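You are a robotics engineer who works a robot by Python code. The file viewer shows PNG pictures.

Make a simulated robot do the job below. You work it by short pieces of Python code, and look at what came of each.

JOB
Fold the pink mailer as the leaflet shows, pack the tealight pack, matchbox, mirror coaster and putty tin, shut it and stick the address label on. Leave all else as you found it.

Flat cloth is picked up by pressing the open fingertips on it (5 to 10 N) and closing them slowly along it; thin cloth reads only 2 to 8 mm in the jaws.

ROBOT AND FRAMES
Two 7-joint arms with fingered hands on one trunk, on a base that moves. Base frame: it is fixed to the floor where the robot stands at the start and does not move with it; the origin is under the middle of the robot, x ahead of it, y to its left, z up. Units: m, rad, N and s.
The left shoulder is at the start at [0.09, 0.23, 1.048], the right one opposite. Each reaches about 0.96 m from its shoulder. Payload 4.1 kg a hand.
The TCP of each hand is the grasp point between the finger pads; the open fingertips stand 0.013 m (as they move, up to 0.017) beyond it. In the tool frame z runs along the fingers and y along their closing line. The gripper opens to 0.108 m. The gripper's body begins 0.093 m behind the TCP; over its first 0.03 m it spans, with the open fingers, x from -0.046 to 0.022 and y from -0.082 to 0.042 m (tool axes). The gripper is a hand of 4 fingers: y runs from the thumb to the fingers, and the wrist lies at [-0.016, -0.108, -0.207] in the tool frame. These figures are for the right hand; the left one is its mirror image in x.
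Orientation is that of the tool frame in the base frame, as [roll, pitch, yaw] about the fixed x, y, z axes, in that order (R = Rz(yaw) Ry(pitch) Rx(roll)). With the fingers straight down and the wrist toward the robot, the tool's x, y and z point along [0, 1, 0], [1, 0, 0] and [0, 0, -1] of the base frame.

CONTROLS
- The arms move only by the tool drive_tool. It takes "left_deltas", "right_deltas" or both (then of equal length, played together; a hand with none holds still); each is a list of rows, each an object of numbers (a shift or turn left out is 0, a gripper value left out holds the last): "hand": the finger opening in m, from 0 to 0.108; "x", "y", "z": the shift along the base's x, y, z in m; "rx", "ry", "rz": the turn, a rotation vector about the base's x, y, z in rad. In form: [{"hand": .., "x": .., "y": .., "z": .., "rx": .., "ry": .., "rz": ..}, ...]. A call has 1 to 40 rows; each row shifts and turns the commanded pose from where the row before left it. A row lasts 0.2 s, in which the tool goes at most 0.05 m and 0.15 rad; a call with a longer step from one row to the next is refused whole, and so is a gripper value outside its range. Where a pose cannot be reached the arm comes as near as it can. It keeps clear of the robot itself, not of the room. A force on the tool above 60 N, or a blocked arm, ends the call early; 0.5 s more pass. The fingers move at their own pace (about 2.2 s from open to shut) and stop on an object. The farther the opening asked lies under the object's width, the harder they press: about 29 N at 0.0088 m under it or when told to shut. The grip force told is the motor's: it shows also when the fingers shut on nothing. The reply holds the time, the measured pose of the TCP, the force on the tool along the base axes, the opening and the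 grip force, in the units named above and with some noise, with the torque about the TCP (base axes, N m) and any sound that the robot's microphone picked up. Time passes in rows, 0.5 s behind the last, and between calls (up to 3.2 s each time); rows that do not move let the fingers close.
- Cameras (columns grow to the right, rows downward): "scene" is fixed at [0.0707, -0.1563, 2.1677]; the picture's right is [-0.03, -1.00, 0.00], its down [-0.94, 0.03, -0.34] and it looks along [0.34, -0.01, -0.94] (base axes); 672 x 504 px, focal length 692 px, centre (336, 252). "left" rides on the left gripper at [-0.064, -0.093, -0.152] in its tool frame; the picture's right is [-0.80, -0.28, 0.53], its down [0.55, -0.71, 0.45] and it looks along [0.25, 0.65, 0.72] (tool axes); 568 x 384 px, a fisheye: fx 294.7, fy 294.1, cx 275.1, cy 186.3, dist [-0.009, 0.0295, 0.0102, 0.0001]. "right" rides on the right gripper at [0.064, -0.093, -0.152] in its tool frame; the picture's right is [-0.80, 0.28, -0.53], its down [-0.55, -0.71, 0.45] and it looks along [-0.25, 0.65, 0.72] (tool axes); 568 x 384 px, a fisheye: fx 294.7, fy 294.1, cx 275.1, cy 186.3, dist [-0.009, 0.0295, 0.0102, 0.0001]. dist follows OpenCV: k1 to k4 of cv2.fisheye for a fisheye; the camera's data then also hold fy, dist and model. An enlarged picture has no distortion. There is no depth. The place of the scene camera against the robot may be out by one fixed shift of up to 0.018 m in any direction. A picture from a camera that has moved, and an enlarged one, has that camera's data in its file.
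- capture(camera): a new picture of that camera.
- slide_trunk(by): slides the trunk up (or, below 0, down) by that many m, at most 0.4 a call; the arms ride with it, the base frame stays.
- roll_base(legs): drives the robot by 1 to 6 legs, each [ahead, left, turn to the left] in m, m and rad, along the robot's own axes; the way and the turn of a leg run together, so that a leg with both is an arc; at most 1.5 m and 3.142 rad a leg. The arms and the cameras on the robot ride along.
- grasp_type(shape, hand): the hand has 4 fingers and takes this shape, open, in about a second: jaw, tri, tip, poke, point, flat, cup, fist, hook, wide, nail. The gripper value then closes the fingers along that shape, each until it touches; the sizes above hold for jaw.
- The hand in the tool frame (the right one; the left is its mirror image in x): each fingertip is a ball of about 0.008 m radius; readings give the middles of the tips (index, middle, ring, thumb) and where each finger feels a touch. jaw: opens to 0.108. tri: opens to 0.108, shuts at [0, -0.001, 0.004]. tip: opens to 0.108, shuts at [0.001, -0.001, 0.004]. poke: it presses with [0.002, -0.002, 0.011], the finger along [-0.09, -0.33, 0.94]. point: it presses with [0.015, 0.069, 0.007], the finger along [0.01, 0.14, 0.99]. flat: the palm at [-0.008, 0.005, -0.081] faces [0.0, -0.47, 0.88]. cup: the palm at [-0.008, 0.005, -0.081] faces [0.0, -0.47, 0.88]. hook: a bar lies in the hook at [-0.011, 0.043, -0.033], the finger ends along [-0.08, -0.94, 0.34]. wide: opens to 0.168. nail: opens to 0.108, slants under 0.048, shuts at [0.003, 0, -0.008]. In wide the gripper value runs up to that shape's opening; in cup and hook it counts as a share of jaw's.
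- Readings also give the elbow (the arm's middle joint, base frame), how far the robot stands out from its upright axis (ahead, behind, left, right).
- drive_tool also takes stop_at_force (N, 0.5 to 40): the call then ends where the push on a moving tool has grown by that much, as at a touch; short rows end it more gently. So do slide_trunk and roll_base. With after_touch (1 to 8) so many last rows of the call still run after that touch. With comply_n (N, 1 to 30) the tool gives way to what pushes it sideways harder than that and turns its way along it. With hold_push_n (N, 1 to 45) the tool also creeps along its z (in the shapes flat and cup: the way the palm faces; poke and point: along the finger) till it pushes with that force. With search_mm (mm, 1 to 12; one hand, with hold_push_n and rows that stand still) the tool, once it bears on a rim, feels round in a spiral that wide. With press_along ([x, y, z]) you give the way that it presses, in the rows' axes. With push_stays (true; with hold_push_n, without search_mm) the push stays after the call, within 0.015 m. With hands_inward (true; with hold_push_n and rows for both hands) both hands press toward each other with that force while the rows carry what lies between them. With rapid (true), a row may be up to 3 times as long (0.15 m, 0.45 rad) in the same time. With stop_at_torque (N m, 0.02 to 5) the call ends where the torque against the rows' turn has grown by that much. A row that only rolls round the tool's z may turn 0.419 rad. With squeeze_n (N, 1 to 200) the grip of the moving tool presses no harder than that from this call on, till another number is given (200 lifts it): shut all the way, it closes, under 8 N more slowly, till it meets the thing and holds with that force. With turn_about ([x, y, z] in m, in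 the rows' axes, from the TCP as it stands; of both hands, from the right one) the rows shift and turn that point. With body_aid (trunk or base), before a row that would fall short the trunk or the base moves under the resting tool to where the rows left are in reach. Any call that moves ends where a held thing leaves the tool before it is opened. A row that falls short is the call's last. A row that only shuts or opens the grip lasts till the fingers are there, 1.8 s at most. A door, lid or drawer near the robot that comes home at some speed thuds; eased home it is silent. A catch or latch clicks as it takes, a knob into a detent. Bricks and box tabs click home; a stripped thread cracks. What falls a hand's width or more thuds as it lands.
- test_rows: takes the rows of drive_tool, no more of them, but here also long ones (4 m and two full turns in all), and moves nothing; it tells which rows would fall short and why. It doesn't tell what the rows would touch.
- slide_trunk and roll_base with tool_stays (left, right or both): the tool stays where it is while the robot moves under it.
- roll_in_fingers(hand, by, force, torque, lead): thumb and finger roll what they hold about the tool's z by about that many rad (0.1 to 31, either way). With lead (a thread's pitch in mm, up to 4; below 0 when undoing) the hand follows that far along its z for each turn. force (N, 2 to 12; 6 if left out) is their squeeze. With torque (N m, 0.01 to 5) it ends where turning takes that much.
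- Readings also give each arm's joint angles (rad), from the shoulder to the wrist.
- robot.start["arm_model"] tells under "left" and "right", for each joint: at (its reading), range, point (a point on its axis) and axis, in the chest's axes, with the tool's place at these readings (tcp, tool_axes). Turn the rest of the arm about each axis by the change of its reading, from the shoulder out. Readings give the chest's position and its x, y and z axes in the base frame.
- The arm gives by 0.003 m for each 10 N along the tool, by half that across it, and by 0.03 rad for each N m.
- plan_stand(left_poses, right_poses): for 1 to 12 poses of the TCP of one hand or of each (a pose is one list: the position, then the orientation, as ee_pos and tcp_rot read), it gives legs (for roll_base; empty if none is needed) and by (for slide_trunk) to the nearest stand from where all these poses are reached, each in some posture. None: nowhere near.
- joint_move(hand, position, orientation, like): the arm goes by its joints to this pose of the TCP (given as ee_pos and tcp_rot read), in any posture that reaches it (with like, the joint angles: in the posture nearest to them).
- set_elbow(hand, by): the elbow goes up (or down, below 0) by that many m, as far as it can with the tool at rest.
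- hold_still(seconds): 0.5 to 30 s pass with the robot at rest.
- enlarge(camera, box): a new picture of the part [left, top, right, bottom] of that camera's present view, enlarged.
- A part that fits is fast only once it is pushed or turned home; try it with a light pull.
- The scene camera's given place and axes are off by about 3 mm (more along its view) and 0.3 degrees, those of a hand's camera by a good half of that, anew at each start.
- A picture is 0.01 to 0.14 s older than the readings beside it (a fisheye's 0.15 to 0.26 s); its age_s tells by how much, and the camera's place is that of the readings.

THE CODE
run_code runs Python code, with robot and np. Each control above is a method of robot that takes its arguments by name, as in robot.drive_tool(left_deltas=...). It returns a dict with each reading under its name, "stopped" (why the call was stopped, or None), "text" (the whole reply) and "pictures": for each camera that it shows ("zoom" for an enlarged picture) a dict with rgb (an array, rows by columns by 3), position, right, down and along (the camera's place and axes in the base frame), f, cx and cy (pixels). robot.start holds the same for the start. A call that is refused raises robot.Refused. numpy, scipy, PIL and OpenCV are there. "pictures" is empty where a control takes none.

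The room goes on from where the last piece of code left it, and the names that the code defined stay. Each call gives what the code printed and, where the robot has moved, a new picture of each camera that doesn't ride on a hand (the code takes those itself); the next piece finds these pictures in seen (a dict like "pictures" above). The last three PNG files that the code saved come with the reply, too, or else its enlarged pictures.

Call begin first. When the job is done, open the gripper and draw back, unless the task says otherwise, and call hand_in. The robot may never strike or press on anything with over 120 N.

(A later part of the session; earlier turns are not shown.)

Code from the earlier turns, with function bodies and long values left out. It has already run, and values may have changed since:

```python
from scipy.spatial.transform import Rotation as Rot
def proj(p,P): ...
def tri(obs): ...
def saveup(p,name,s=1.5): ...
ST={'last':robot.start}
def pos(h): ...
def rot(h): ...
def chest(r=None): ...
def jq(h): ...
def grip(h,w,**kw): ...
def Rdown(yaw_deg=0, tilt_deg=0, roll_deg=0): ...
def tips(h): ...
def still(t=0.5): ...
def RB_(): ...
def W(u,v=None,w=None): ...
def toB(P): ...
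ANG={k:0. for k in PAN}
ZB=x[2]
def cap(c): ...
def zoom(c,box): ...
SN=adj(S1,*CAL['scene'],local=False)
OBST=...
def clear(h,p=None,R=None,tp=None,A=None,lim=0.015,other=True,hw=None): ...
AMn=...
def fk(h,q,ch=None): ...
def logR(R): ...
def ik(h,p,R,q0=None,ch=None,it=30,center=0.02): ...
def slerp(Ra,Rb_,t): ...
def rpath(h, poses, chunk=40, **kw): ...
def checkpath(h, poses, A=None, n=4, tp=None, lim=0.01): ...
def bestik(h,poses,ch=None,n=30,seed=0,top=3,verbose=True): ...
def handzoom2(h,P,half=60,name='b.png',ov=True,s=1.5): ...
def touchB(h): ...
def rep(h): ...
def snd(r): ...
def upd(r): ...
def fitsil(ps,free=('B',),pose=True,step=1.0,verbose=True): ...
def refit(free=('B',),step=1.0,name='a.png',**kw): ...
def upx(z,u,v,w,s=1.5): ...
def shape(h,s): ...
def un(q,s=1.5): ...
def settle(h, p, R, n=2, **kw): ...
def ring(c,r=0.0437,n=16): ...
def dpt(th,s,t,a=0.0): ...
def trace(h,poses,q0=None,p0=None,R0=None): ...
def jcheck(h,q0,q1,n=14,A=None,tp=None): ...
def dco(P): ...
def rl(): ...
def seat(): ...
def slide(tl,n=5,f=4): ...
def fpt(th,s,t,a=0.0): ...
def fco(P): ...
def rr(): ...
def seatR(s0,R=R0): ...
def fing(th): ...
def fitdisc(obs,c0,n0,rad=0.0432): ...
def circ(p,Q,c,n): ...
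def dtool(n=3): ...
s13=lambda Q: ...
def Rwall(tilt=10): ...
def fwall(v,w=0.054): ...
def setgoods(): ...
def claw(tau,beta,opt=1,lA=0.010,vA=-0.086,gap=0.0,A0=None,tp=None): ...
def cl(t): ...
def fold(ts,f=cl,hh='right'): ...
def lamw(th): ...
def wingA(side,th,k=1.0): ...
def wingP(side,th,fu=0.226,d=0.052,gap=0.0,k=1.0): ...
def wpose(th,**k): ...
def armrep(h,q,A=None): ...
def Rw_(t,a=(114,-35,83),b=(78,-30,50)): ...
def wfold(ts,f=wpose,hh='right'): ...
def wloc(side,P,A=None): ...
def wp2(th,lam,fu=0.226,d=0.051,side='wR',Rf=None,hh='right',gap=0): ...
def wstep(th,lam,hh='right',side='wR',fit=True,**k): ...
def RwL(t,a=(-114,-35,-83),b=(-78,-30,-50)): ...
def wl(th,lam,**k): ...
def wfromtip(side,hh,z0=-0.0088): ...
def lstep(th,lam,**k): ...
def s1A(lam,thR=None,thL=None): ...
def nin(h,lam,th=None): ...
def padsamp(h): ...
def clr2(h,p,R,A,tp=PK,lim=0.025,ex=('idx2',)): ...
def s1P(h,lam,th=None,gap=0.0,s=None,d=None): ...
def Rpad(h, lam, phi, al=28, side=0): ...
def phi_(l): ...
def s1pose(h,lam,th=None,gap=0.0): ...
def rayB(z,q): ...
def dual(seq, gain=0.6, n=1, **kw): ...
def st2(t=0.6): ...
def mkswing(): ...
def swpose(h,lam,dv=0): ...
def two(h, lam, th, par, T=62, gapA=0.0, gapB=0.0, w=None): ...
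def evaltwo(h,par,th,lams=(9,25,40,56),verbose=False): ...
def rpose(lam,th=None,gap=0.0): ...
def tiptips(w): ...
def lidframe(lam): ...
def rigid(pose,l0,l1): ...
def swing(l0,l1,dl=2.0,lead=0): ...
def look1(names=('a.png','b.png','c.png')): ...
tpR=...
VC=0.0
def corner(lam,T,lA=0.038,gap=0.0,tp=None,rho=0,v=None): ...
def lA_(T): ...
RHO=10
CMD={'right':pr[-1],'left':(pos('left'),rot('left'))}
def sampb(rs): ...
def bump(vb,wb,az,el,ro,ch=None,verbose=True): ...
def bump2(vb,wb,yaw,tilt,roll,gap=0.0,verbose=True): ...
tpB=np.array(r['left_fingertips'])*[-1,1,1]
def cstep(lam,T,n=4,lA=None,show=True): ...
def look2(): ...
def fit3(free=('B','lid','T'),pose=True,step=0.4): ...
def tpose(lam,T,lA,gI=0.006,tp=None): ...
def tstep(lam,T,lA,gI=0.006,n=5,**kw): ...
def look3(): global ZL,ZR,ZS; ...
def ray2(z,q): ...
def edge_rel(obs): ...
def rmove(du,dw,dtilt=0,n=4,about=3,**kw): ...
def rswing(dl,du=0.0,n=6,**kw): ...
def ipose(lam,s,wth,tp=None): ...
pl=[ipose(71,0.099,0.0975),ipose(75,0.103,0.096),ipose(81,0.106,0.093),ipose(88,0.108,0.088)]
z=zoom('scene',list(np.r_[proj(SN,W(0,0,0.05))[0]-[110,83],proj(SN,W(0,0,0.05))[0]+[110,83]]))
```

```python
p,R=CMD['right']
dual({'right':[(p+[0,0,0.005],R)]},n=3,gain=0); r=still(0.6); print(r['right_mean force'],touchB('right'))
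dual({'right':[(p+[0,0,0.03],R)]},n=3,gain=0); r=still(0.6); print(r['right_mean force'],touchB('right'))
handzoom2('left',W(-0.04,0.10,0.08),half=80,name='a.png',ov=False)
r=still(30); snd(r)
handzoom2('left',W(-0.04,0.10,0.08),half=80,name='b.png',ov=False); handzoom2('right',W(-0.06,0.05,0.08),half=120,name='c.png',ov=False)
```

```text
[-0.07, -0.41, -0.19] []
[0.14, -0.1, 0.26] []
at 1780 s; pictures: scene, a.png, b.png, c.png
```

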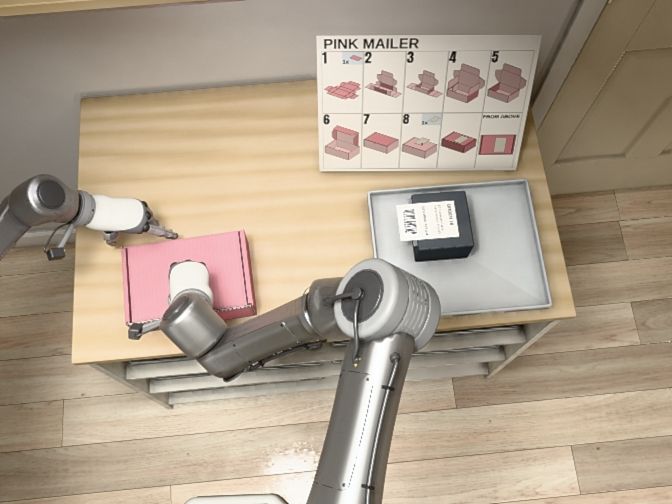

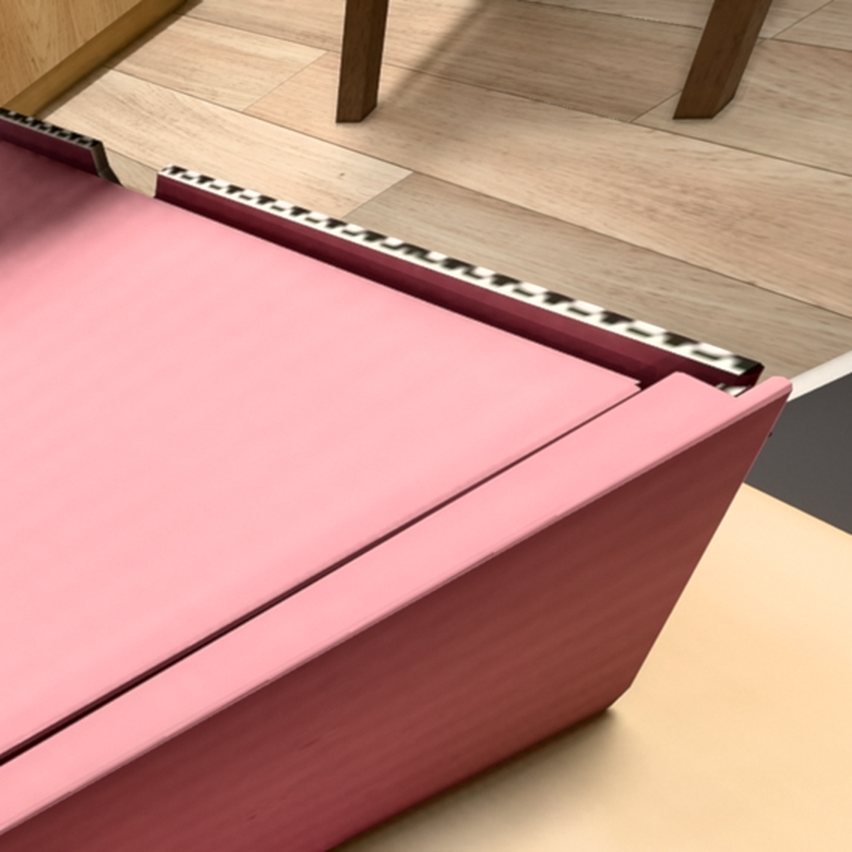

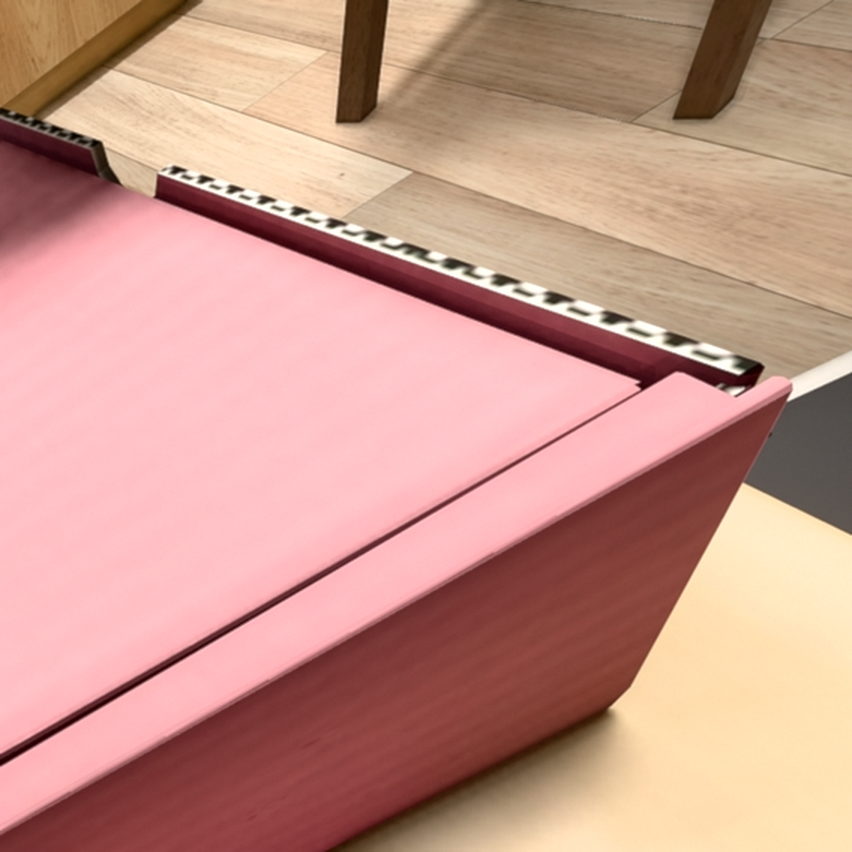

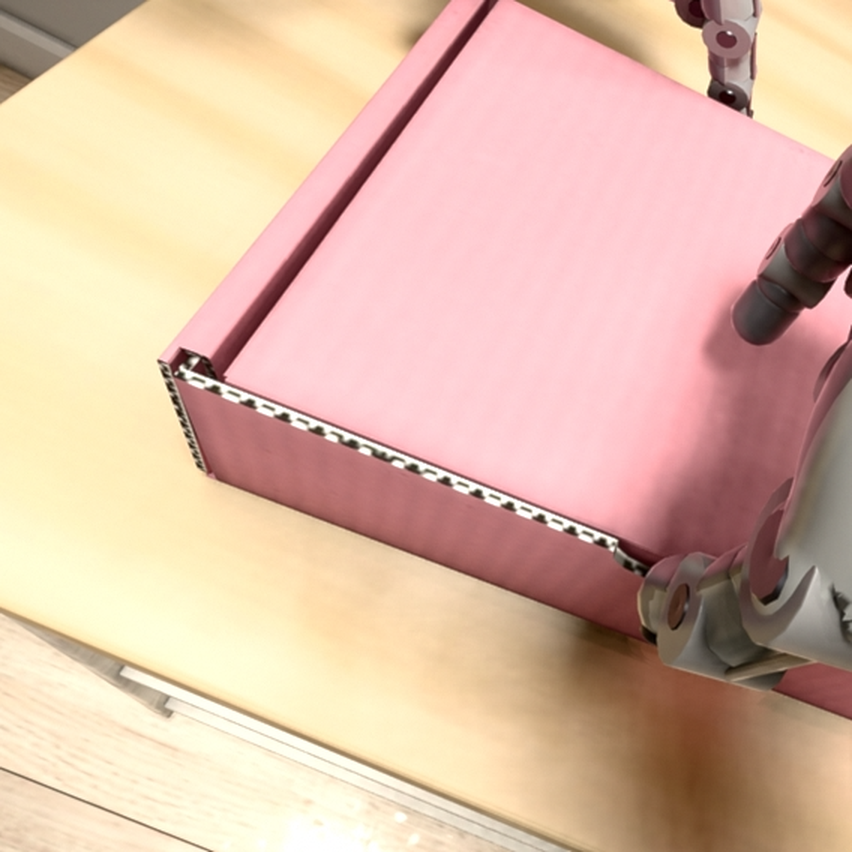

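```python
ANG.update(B=92.5,lid=89,T=91,wL=90,wR=90); B=RB_()
pl=[(pos('left')+B@[0.012,0,0.01],rot('left')),(pos('left')+B@[0.012,0.02,0.08],rot('left')),(np.array([0.45,0.42,1.0]),Rdown(-60,20,0))]
pr=[(pos('right')+[0,0,0.05],Rdown(10,15,5)),(np.array([0.45,-0.08,1.04]),Rdown(0,35,0))]
okl=checkpath('left',pl,tp=tpB,lim=0.03); okr=checkpath('right',pr,tp=tpR,lim=0.03)
if okl and okr:
    snd(rpath('left',pl,step=0.03)); snd(rpath('right',pr))
    z=zoom('scene',[425,100,535,180]); saveup(z,'a.png')
    z=zoom('scene',[370,175,500,275]); saveup(z,'b.png')
    p=cap('right'); saveup(p,'c.png',2)
```

```text
path left {'B': (19, 'idx2', 0), 'eBL': (26, 'th2', 0), 'oL': (21, 'th2', 0), 'sL': (26, 'th2', 0), 'lid': (20, 'idx2', 0)} margin 0.56 arm 0.160  
path right {} margin 0.24 arm 0.214
at 1789 s; pictures: scene, a.png, b.png, c.png
```

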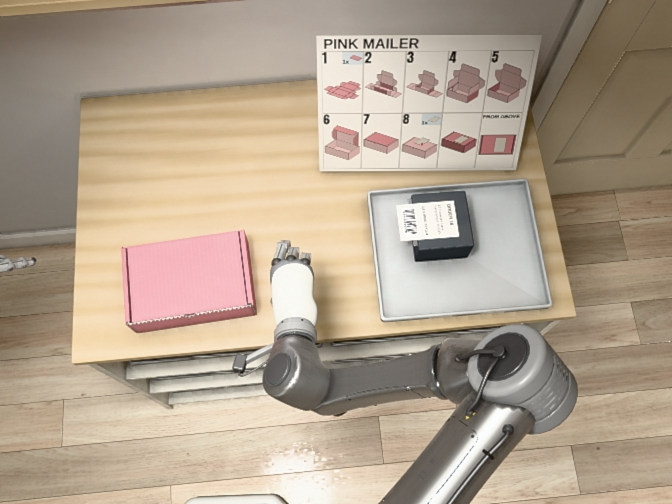

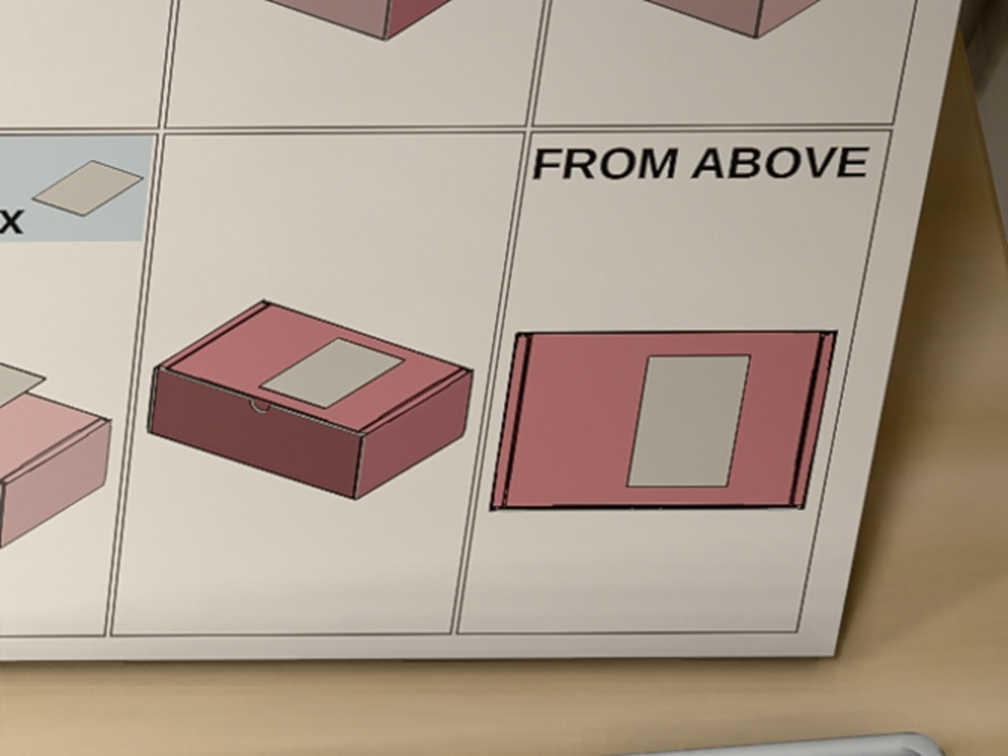

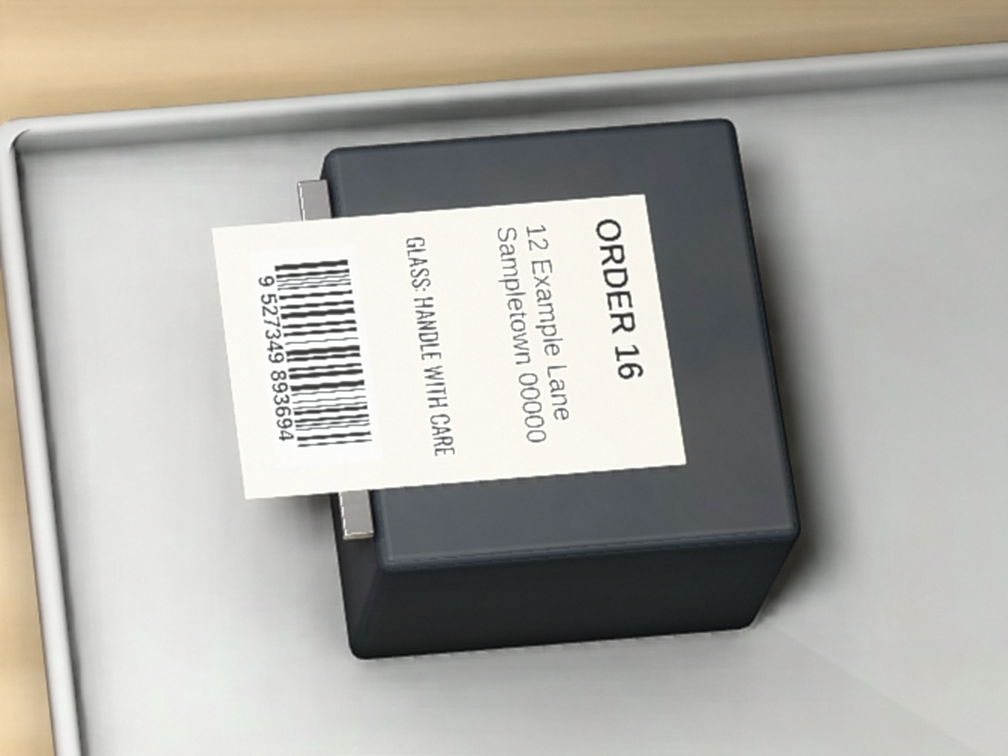

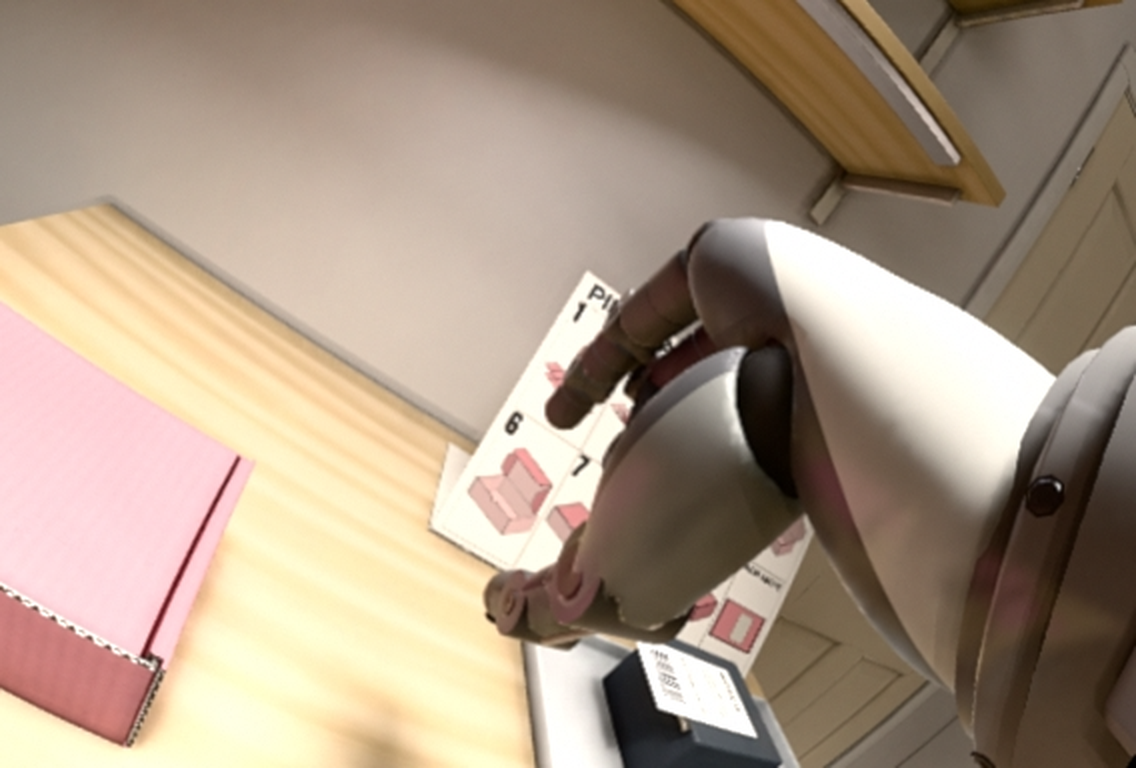

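```python
import cv2
H,_=cv2.findHomography(np.float32([(516,333),(837,331),(804,509),(491,511)]),np.float32([(0.080,0.120),(0.080,-0.120),(-0.080,-0.120),(-0.080,0.120)]))
q=cv2.perspectiveTransform(np.float32([[(650,356),(751,355),(728,486),(627,487)]]),H)[0]; print(np.round(q,4),q.mean(0))
z=zoom('scene',[370,175,500,275])
LC=np.array([upx(z,u,v,0.901-ZB) for u,v in [(246,499),(212,229),(644,195),(686,464)]]); print(np.round(LC,4))
print('sides',[round(float(np.linalg.norm(LC[i]-LC[i-1])),4) for i in range(4)])
print('bar',np.round([upx(z,u,v,0.899-ZB) for u,v in [(344,537),(298,182),(373,535)]],4),'disp',np.round([upx(z,u,v,0.898-ZB) for u,v in [(385,562),(328,152),(733,121),(798,528)]],4))
z=refit(('B',),step=0.3); setgoods(); print(list(OBST))
eL=(LC[2]+LC[3]-LC[0]-LC[1]); eL/=np.linalg.norm(eL); print('dir',eL,np.degrees(np.arctan2(eL[1],eL[0])))
print(chest())
```

```text
[[ 0.059   0.017 ]
 [ 0.0593 -0.0587]
 [-0.0584 -0.0586]
 [-0.0587  0.0186]] [ 0.0003 -0.0204]
[[ 0.5437 -0.2907  0.901 ]
 [ 0.6194 -0.2862  0.901 ]
 [ 0.626  -0.4001  0.901 ]
 [ 0.5502 -0.4045  0.901 ]]
sides [0.114, 0.0759, 0.1141, 0.0759]
bar [[ 0.5333 -0.3154  0.899 ]
 [ 0.6331 -0.3098  0.899 ]
 [ 0.5337 -0.3229  0.899 ]] disp [[ 0.5266 -0.3256  0.898 ]
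 [ 0.642  -0.3184  0.898 ]
 [ 0.648  -0.426   0.898 ]
 [ 0.533  -0.4323  0.898 ]]
sil [0.4873 0.1241] 0.1336 {'B': np.float64(93.3)}
['tray', 'disp', 'label', 'leaflet', 'leafback', 'table', 'wall', 'peel', 'tea', 'mat', 'mir', 'tin', 'shelf']
dir [ 0.0576 -0.9983  0.    ] -86.69928758432417
(array([-0.1678,  0.1187,  1.2674]), array([[ 1.    , -0.0079,  0.004 ],
       [ 0.0079,  1.    ,  0.001 ],
       [-0.004 , -0.001 ,  1.    ]]))
at 1791 s; pictures: a.png
```

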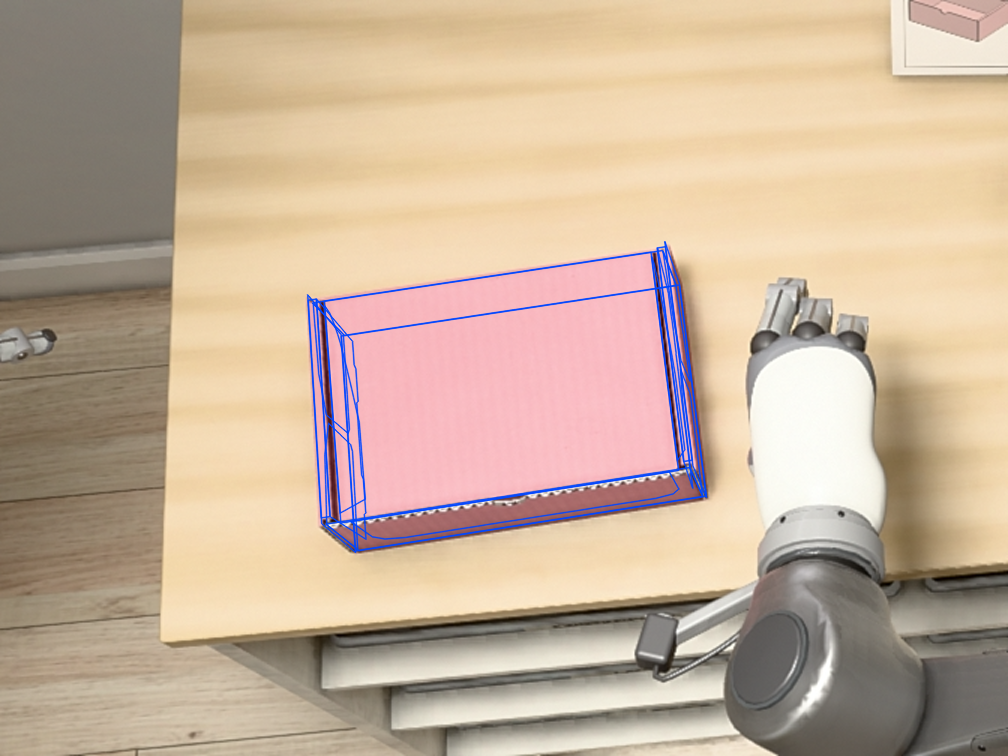

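```python
LE=(LC[0]+LC[1])/2; UP=np.array([0,0,1.])
def Rlab(e,n,phi=0,psi=0,up=False):
    e=Rot.from_rotvec(n*np.radians(psi)).as_matrix()@e; a=np.radians(phi); z=e*np.cos(a)-n*np.sin(a); y=e*np.sin(a)+n*np.cos(a)
    if up: y=-y
    return np.c_[np.cross(y,z),y,z]
def chs(bx,by,hd,z=1.27): return (np.array([bx+0.007,by,z]),Rot.from_euler('z',hd,degrees=True).as_matrix())
Pp=LE+eL*0.010
def placeframe(sig):
    B=RB_(); a=np.radians(sig); e=B@np.array([np.cos(a),0,-np.sin(a)]); n=B@np.array([np.sin(a),0,np.cos(a)]); return e,n
for h in ('left','right'):
  for up,phi in ((False,30),(True,0),(True,15)):
    for st in [(-0.17,0.118,0),(-0.12,-0.15,0),(-0.10,0.0,-25)]:
        R=Rlab(eL,UP,phi,0,up); p=Pp-R@[0,0,0.004]
        res=bestik(h,[(p,R)],ch=chs(*st),n=14,verbose=False)
        print(h,'up' if up else 'down',phi,st,[(round(o[1],2),round(o[2],3),np.round(o[3],1).tolist()) for o in res[:2]])
```

```text
left down 30 (-0.17, 0.118, 0) []
left down 30 (-0.12, -0.15, 0) [(np.float64(0.33), np.float64(0.033), [1.0, -0.0, 0.1, 0.4, 1.7, -1.3, -1.9]), (np.float64(0.31), np.float64(0.034), [1.1, 0.0, -2.2, 0.3, 1.1, 1.3, 0.7])]
left down 30 (-0.1, 0.0, -25) [(np.float64(0.91), np.float64(0.032), [0.8, 0.5, -1.2, 1.1, 0.4, 0.7, 0.6]), (np.float64(0.63), np.float64(0.032), [0.6, 0.2, -0.2, 1.2, 2.0, -0.8, -1.5])]
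left up 0 (-0.17, 0.118, 0) []
left up 0 (-0.12, -0.15, 0) [(np.float64(0.79), np.float64(0.129), [1.1, 0.4, -1.3, 1.2, 2.0, -0.6, 2.2]), (np.float64(0.76), np.float64(0.129), [1.2, 0.4, -1.8, 0.9, -0.2, 0.6, -1.8])]
left up 0 (-0.1, 0.0, -25) [(np.float64(1.05), np.float64(0.129), [0.9, 0.7, -1.3, 1.1, -1.1, 0.4, -1.1]), (np.float64(0.8), np.float64(0.129), [1.1, 0.7, -1.8, 1.4, 0.1, 0.1, -1.9])]
left up 15 (-0.17, 0.118, 0) []
left up 15 (-0.12, -0.15, 0) [(np.float64(0.72), np.float64(0.169), [1.2, 0.3, -1.4, 0.8, -1.1, 0.8, -1.1]), (np.float64(0.54), np.float64(0.169), [0.9, 0.1, -0.7, 1.2, 1.1, -1.2, 2.5])]
left up 15 (-0.1, 0.0, -25) [(np.float64(1.07), np.float64(0.169), [1.2, 0.7, -1.5, 1.1, -1.2, 0.6, -0.7]), (np.float64(0.4), np.float64(0.169), [1.5, 0.6, -2.2, 1.3, -0.0, 0.2, -1.4])]
right down 30 (-0.17, 0.118, 0) []
right down 30 (-0.12, -0.15, 0) []
right down 30 (-0.1, 0.0, -25) []
right up 0 (-0.17, 0.118, 0) [(np.float64(0.56), np.float64(0.129), [1.3, 0.4, -2.0, 0.7, 1.2, -1.4, -0.8]), (np.float64(0.46), np.float64(0.129), [1.0, 0.2, 0.1, 0.6, 2.4, 1.5, 1.6])]
right up 0 (-0.12, -0.15, 0) []
right up 0 (-0.1, 0.0, -25) []
right up 15 (-0.17, 0.118, 0) [(np.float64(0.57), np.float64(0.169), [1.2, 0.6, -1.7, 0.9, 1.1, -1.4, -0.9]), (np.float64(0.47), np.float64(0.169), [1.0, 0.1, 0.0, 0.5, -0.5, -1.5, -1.4])]
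right up 15 (-0.12, -0.15, 0) [(np.float64(0.48), np.float64(0.169), [1.5, 0.1, -1.9, 0.9, 1.5, -1.5, -0.5]), (np.float64(0.32), np.float64(0.169), [1.5, 0.1, -2.1, 0.4, -1.4, 1.5, 2.1])]
right up 15 (-0.1, 0.0, -25) []
at 1791 s; pictures: none, as the robot has not moved
```

```python
def trace2(h,poses,q,ch):
    p0,R0=fk(h,q,ch)[:2]; rg=AMn[h][5]
    for p,R in poses:
        k=max(1,int(max(np.linalg.norm(p-p0)/0.02,np.linalg.norm(logR(R@R0.T))/0.12))); worst=0; mg=9
        for t in np.arange(1,k+1)/k:
            q,ep,er=ik(h,p0+(p-p0)*t,slerp(R0,R,t),q,ch); worst=max(worst,ep+0.1*er); mg=min(mg,np.minimum(q-rg[:,0],rg[:,1]-q).min())
        print('   ',np.round(p,3),np.round(q,2),'err %.3f mg %.2f'%(worst,mg),'elbow',np.round(fk(h,q,ch)[2][3],2)); p0,R0=p,R
    return q
Rp=Rlab(eL,UP,5,0,True); pp=Pp-Rp@[0,0,0.004]
e,n=placeframe(16); Rq=Rlab(e,n,0,0,True); pq=W(0.057,-0.0204,0.078)-e*0.104-Rq@[0,0,0.004]
for st in [(-0.12,0.0,-25),(-0.12,-0.05,-15),(-0.15,-0.08,-10)]:
    res=bestik('left',[(pp,Rp)],ch=chs(*st),n=20,verbose=False); print('pick',st,[(round(o[1],2),np.round(o[3],1).tolist()) for o in res[:3]])
for st in [(-0.12,0.0,-25),(-0.15,-0.08,-10),(-0.2,0.0,0),(-0.25,-0.05,0),(-0.28,0.0,8)]:
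    res=bestik('left',[(pq,Rq)],ch=chs(*st),n=20,verbose=False); print('place',st,[(round(o[1],2),np.round(o[3],1).tolist()) for o in res[:3]])
print(np.round(jq('left'),2),AMn['left'][5].T)
```

```text
pick (-0.12, 0.0, -25) [(np.float64(1.03), [1.0, 0.6, -1.3, 1.1, -1.1, 0.5, -1.0]), (np.float64(0.63), [1.3, 0.7, -1.9, 1.3, 0.2, 0.1, -1.9]), (np.float64(0.58), [0.6, 0.2, -0.1, 1.1, -2.2, 1.2, -1.0])]
pick (-0.12, -0.05, -15) [(np.float64(0.9), [1.0, 0.5, -1.3, 1.0, -1.1, 0.6, -1.1]), (np.float64(0.58), [1.3, 0.5, -2.0, 1.2, 0.2, 0.3, -1.8]), (np.float64(0.51), [0.7, 0.2, -0.5, 1.3, 1.0, -1.1, 2.5])]
pick (-0.15, -0.08, -10) [(np.float64(0.71), [1.1, 0.4, -1.3, 0.7, -1.0, 0.7, -1.3]), (np.float64(0.57), [0.8, 0.2, -0.5, 1.1, 1.1, -1.1, 2.4]), (np.float64(0.49), [1.4, 0.4, -1.7, 1.1, 2.4, -0.4, 2.1])]
place (-0.12, 0.0, -25) [(np.float64(0.18), [1.2, 1.1, -1.6, 2.3, -2.5, 1.6, 2.2]), (np.float64(0.15), [-0.0, 0.3, -0.5, 2.4, -0.4, -1.9, -2.2]), (np.float64(0.03), [-0.1, -0.2, 0.2, 2.5, 2.8, 1.7, 0.1])]
place (-0.15, -0.08, -10) [(np.float64(0.33), [1.2, 1.1, -1.6, 2.2, -2.5, 1.4, 1.9]), (np.float64(0.25), [0.1, 0.4, -0.5, 2.2, -0.1, -1.8, -2.2]), (np.float64(0.17), [1.5, 1.0, -2.3, 2.3, 0.3, -1.3, -0.7])]
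place (-0.2, 0.0, 0) [(np.float64(0.52), [1.5, 0.6, -1.8, 1.8, -2.3, 1.2, 1.9]), (np.float64(0.49), [1.3, 0.7, -1.8, 2.0, 0.5, -1.4, -1.1]), (np.float64(0.32), [0.4, 0.0, -0.6, 1.9, -0.2, -1.7, -2.3])]
place (-0.25, -0.05, 0) [(np.float64(0.58), [1.3, 0.8, -1.8, 1.9, 0.5, -1.2, -1.2]), (np.float64(0.54), [1.5, 0.7, -1.7, 1.7, -2.3, 1.1, 1.7]), (np.float64(0.05), [0.4, -0.3, 0.2, 1.9, 2.8, 1.5, -0.0])]
place (-0.28, 0.0, 8) [(np.float64(0.78), [1.4, 0.4, -1.8, 1.6, 0.7, -1.1, -1.3]), (np.float64(0.68), [1.5, 0.4, -1.8, 1.3, -2.2, 1.0, 1.6]), (np.float64(0.05), [0.5, -0.4, 0.0, 1.6, 2.7, 1.4, 0.1])]
[ 0.71  1.31 -1.    1.56 -0.68  0.65  1.81] [[-1.1519 -0.4014 -2.5656  0.0349 -2.8623 -2.0071 -3.002 ]
 [ 2.9671  2.5656  2.5656  2.5133  2.8623  2.0071  3.002 ]]
at 1791 s; pictures: none, as the robot has not moved
```

```python
snd(rpath('left',[(pos('left')+[-0.03,-0.02,0.05],rot('left'))]))
r=still(0.5); bx,by,hd=r['robot x, y, heading']; tx,ty,th_=-0.13,-0.03,np.radians(-20)
d=Rot.from_euler('z',-hd).as_matrix()[:2,:2]@[tx-bx,ty-by]
r=upd(robot.roll_base(legs=[[float(d[0]),float(d[1]),0],[0,0,float(th_-hd)]])); print(r['stopped'],r['robot x, y, heading']); still(0.5)
print(pos('left'),pos('right'))
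Ra=Rlab(eL,UP,30,0,False); Pa_=Pp-eL*0.08+[0,0,0.16]
for sg in (1,-1):
    Rm=Rlab(eL,UP,15,0,False)@Rot.from_euler('z',sg*90,degrees=True).as_matrix(); print('sg',sg)
    trace('left',[(Pa_,Ra),(Pa_,Rm),(Pa_,Rp),(pp-eL*0.05+[0,0,0.005],Rp),(pp,Rp)])
```

```text
None [-0.1295, -0.0343, -0.345]
[0.5254 0.0369 1.0489] [ 0.3902 -0.427   1.0425]
sg 1
[ 0.578 -0.219  1.061] [ 0.74  0.65 -0.81  1.28 -0.25  0.63  1.23] err 0.000 mg 0.80
[ 0.578 -0.219  1.061] [ 1.09  0.6  -1.09  0.75 -0.45  1.47 -0.05] err 0.000 mg 0.54
[ 0.578 -0.219  1.061] [ 1.12  0.89 -1.18  1.38 -1.18  0.73 -0.77] err 0.000 mg 0.58
[ 0.579 -0.245  0.906] [ 0.92  0.66 -1.15  1.1  -1.19  0.64 -1.04] err 0.000 mg 1.06
[ 0.582 -0.294  0.901] [ 0.97  0.54 -1.16  0.97 -1.19  0.64 -1.05] err 0.000 mg 0.94
sg -1
[ 0.578 -0.219  1.061] [ 0.74  0.65 -0.81  1.28 -0.25  0.63  1.23] err 0.000 mg 0.80
[ 0.578 -0.219  1.061] [ 0.46  0.36 -0.47  1.85  0.24 -0.7   1.73] err 0.000 mg 0.67
[ 0.578 -0.219  1.061] [ 0.7   0.22 -0.1   1.73  0.95 -1.64  2.64] err 0.000 mg 0.37
[ 0.579 -0.245  0.906] [ 0.58  0.14 -0.19  1.46  0.87 -1.36  2.38] err 0.000 mg 0.39
[ 0.582 -0.294  0.901] [ 0.65  0.07 -0.21  1.33  0.82 -1.29  2.38] err 0.000 mg 0.47
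at 1798 s; pictures: scene
```

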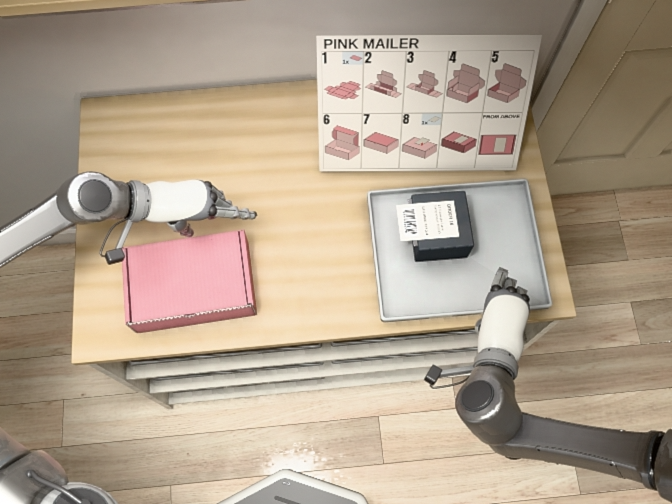

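```python
shape('left','tri'); grip('left',0.018); r=still(0.6); tpT=np.array(r['left_fingertips'])*[-1,1,1]; print(tpT,r['left_grip_width'])
Rm=Rlab(eL,UP,15,0,False)@Rot.from_euler('z',90,degrees=True).as_matrix(); Pa_=Pp-eL*0.12+[-0.02,0,0.15]
pl=[(Pa_,Ra),(Pa_,Rm),(Pa_,Rp),(pp-eL*0.06+[0,0,0.02],Rp)]
okl=checkpath('left',pl,tp=tpT,lim=0.04)
Rc=Rdown(-38,50,0); pc=np.array([0.33,-0.30,0.945])-Rc@[0.064,-0.093,-0.152]; print(pc)
okr=checkpath('right',[(pc,Rc)],tp=tpR,lim=0.06); trace('right',[(pc,Rc)])
if okl: snd(rpath('left',pl))
if okr: snd(rpath('right',[(pc,Rc)]))
still(0.5)
handzoom2('right',LE,half=60,name='a.png',ov=False); p=cap('left'); saveup(p,'b.png',2); print(np.round(jq('left'),2))
```

```text
[[ 0.0097  0.0158  0.0043]
 [-0.0106  0.0165  0.0041]
 [-0.0264 -0.008  -0.0609]
 [ 0.0001 -0.0174  0.0029]] 0.0178
path left {} margin 0.57 arm 0.057  
[ 0.4295 -0.4589  0.9185]
path right {'tray': (49, 'th2', 0)} margin 0.29 arm 0.140  
[ 0.429 -0.459  0.919] [ 0.55  0.71 -1.21  1.73 -0.77 -1.44  1.85] err 0.000 mg 0.29
[ 0.78  0.6  -0.79  1.14 -1.51  0.85 -0.96]
at 1815 s; pictures: scene, a.png, b.png
```

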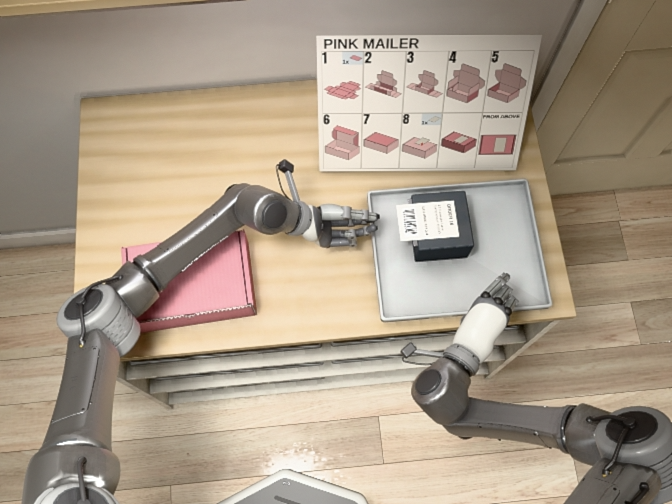

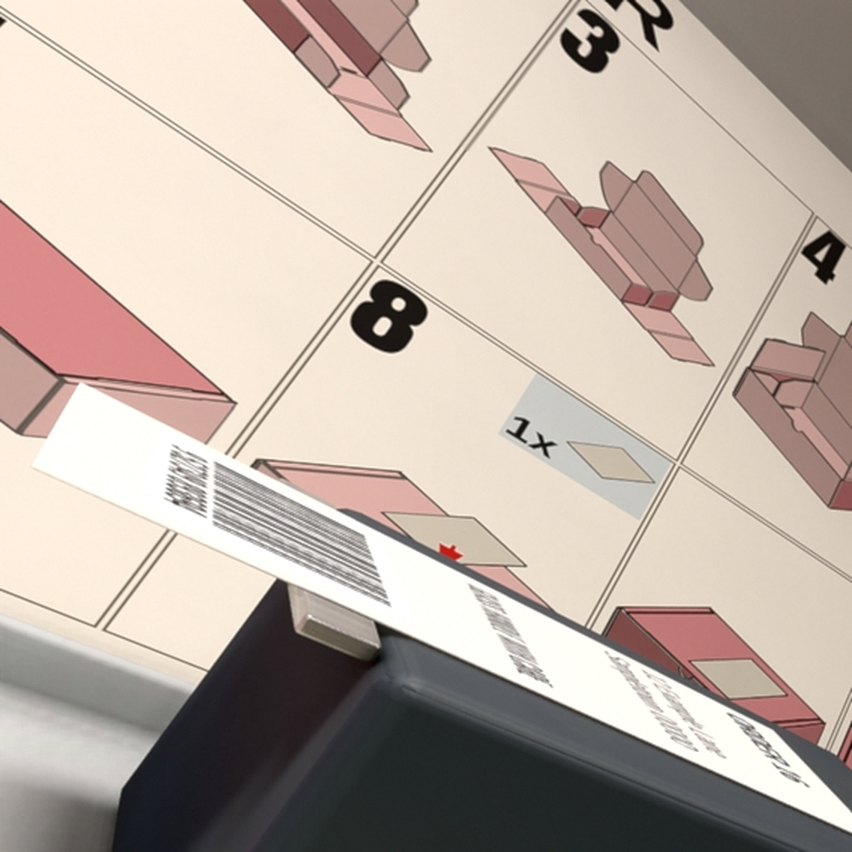

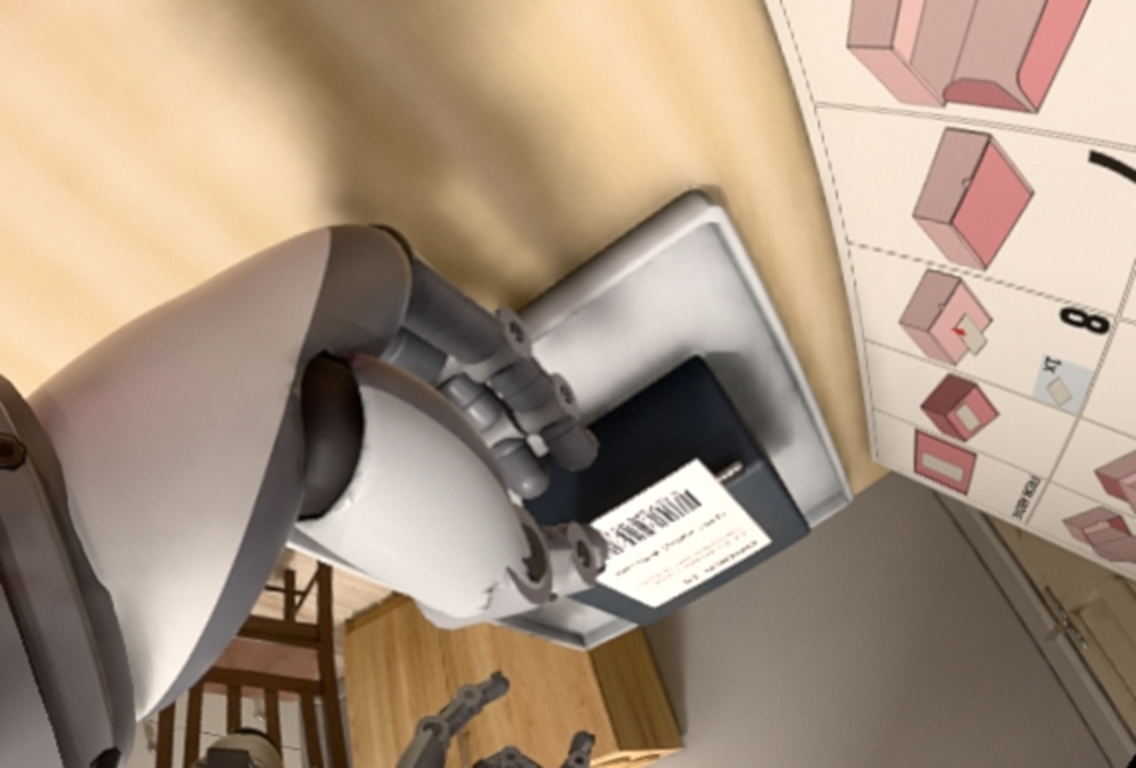

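```python
zr=handzoom2('right',LE,half=60,name='a.png',ov=False); zs=zoom('scene',[370,175,500,275]); zl=handzoom2('left',LE+eL*0.03,half=70,name='b.png',ov=False)
print('FL',tri([(zr,*un((33,465))),(zs,*un((246,499)))]),'BL',tri([(zr,*un((81,383))),(zs,*un((212,229)))]))
print([np.round((proj(zl,P)[0]+0.5)*1.5) for P in LC],[np.round((proj(zr,P)[0]+0.5)*1.5) for P in LC])
```

```text
FL (array([ 0.544 , -0.2916,  0.9006]), [0.0008925662979293609, 0.0008925662979292731]) BL (array([ 0.6199, -0.2873,  0.9003]), [0.0009554255724518322, 0.0009554255724517196])
[array([ 98., 454.]), array([532., 191.]), array([775., 444.]), array([430., 628.])] [array([ 10., 453.]), array([ 64., 371.]), array([768., 725.]), array([878., 842.])]
at 1815 s; pictures: a.png, b.png
```

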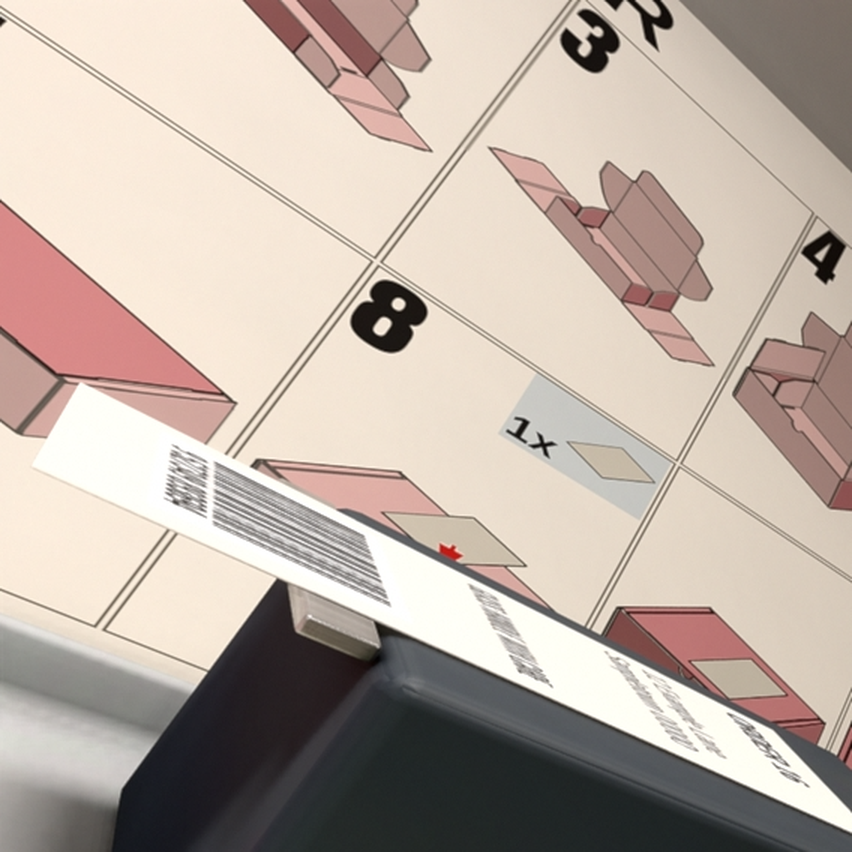

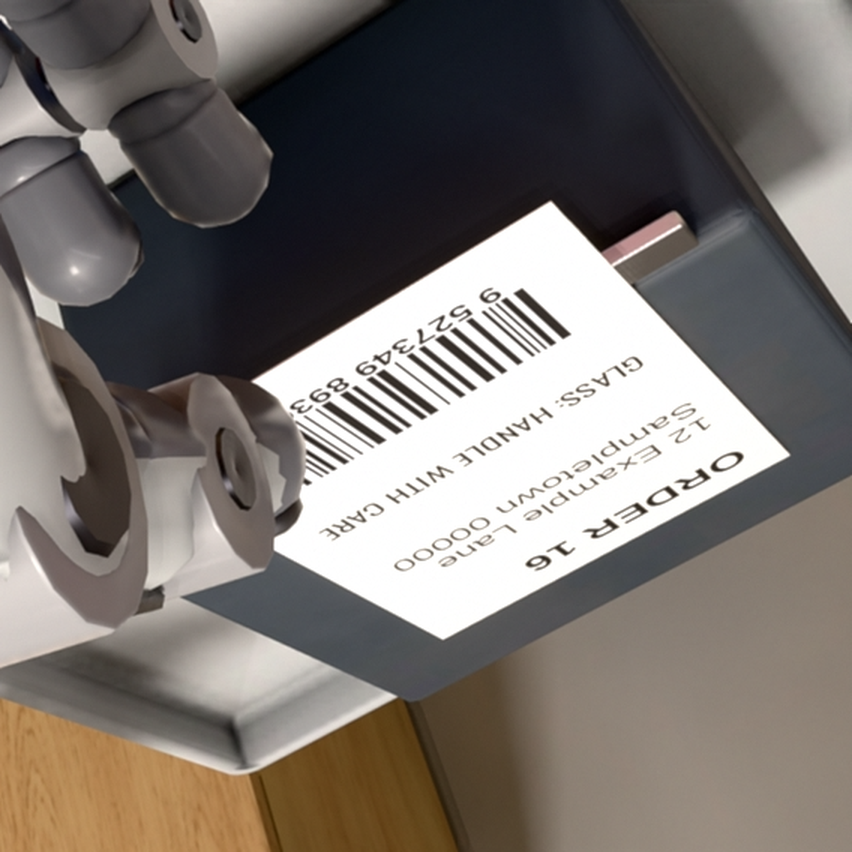

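```python
LE=np.array([0.582,-0.2893,0.9007]); Pp=LE+eL*0.011
Rp=Rlab(eL,UP,4,0,True); pp=Pp-Rp@[0,-0.0006,0.004]
print(clear('left',pp,Rp,tp=tpT,lim=0.03))
snd(rpath('left',[(pp-eL*0.045,Rp)],step=0.02)); settle('left',pp-eL*0.030,Rp); r=still(0.6)
print(np.round(tips('left'),4),r['left_mean force'])
handzoom2('right',LE-eL*0.01,half=60,name='a.png',ov=False); handzoom2('left',LE,half=70,name='b.png',ov=False); saveup(zoom('scene',[350,180,460,262]),'c.png')
```

```text
{'tray': (25, 'idx0'), 'disp': (12, 'idx2'), 'label': (6, 'idx2'), 'peel': (8, 'idx2')}
[[ 0.5915 -0.269   0.8844]
 [ 0.5703 -0.2711  0.8843]
 [ 0.5507 -0.209   0.9133]
 [ 0.5811 -0.2716  0.9182]] [-0.05, 0.18, -0.1]
at 1819 s; pictures: scene, a.png, b.png, c.png
```

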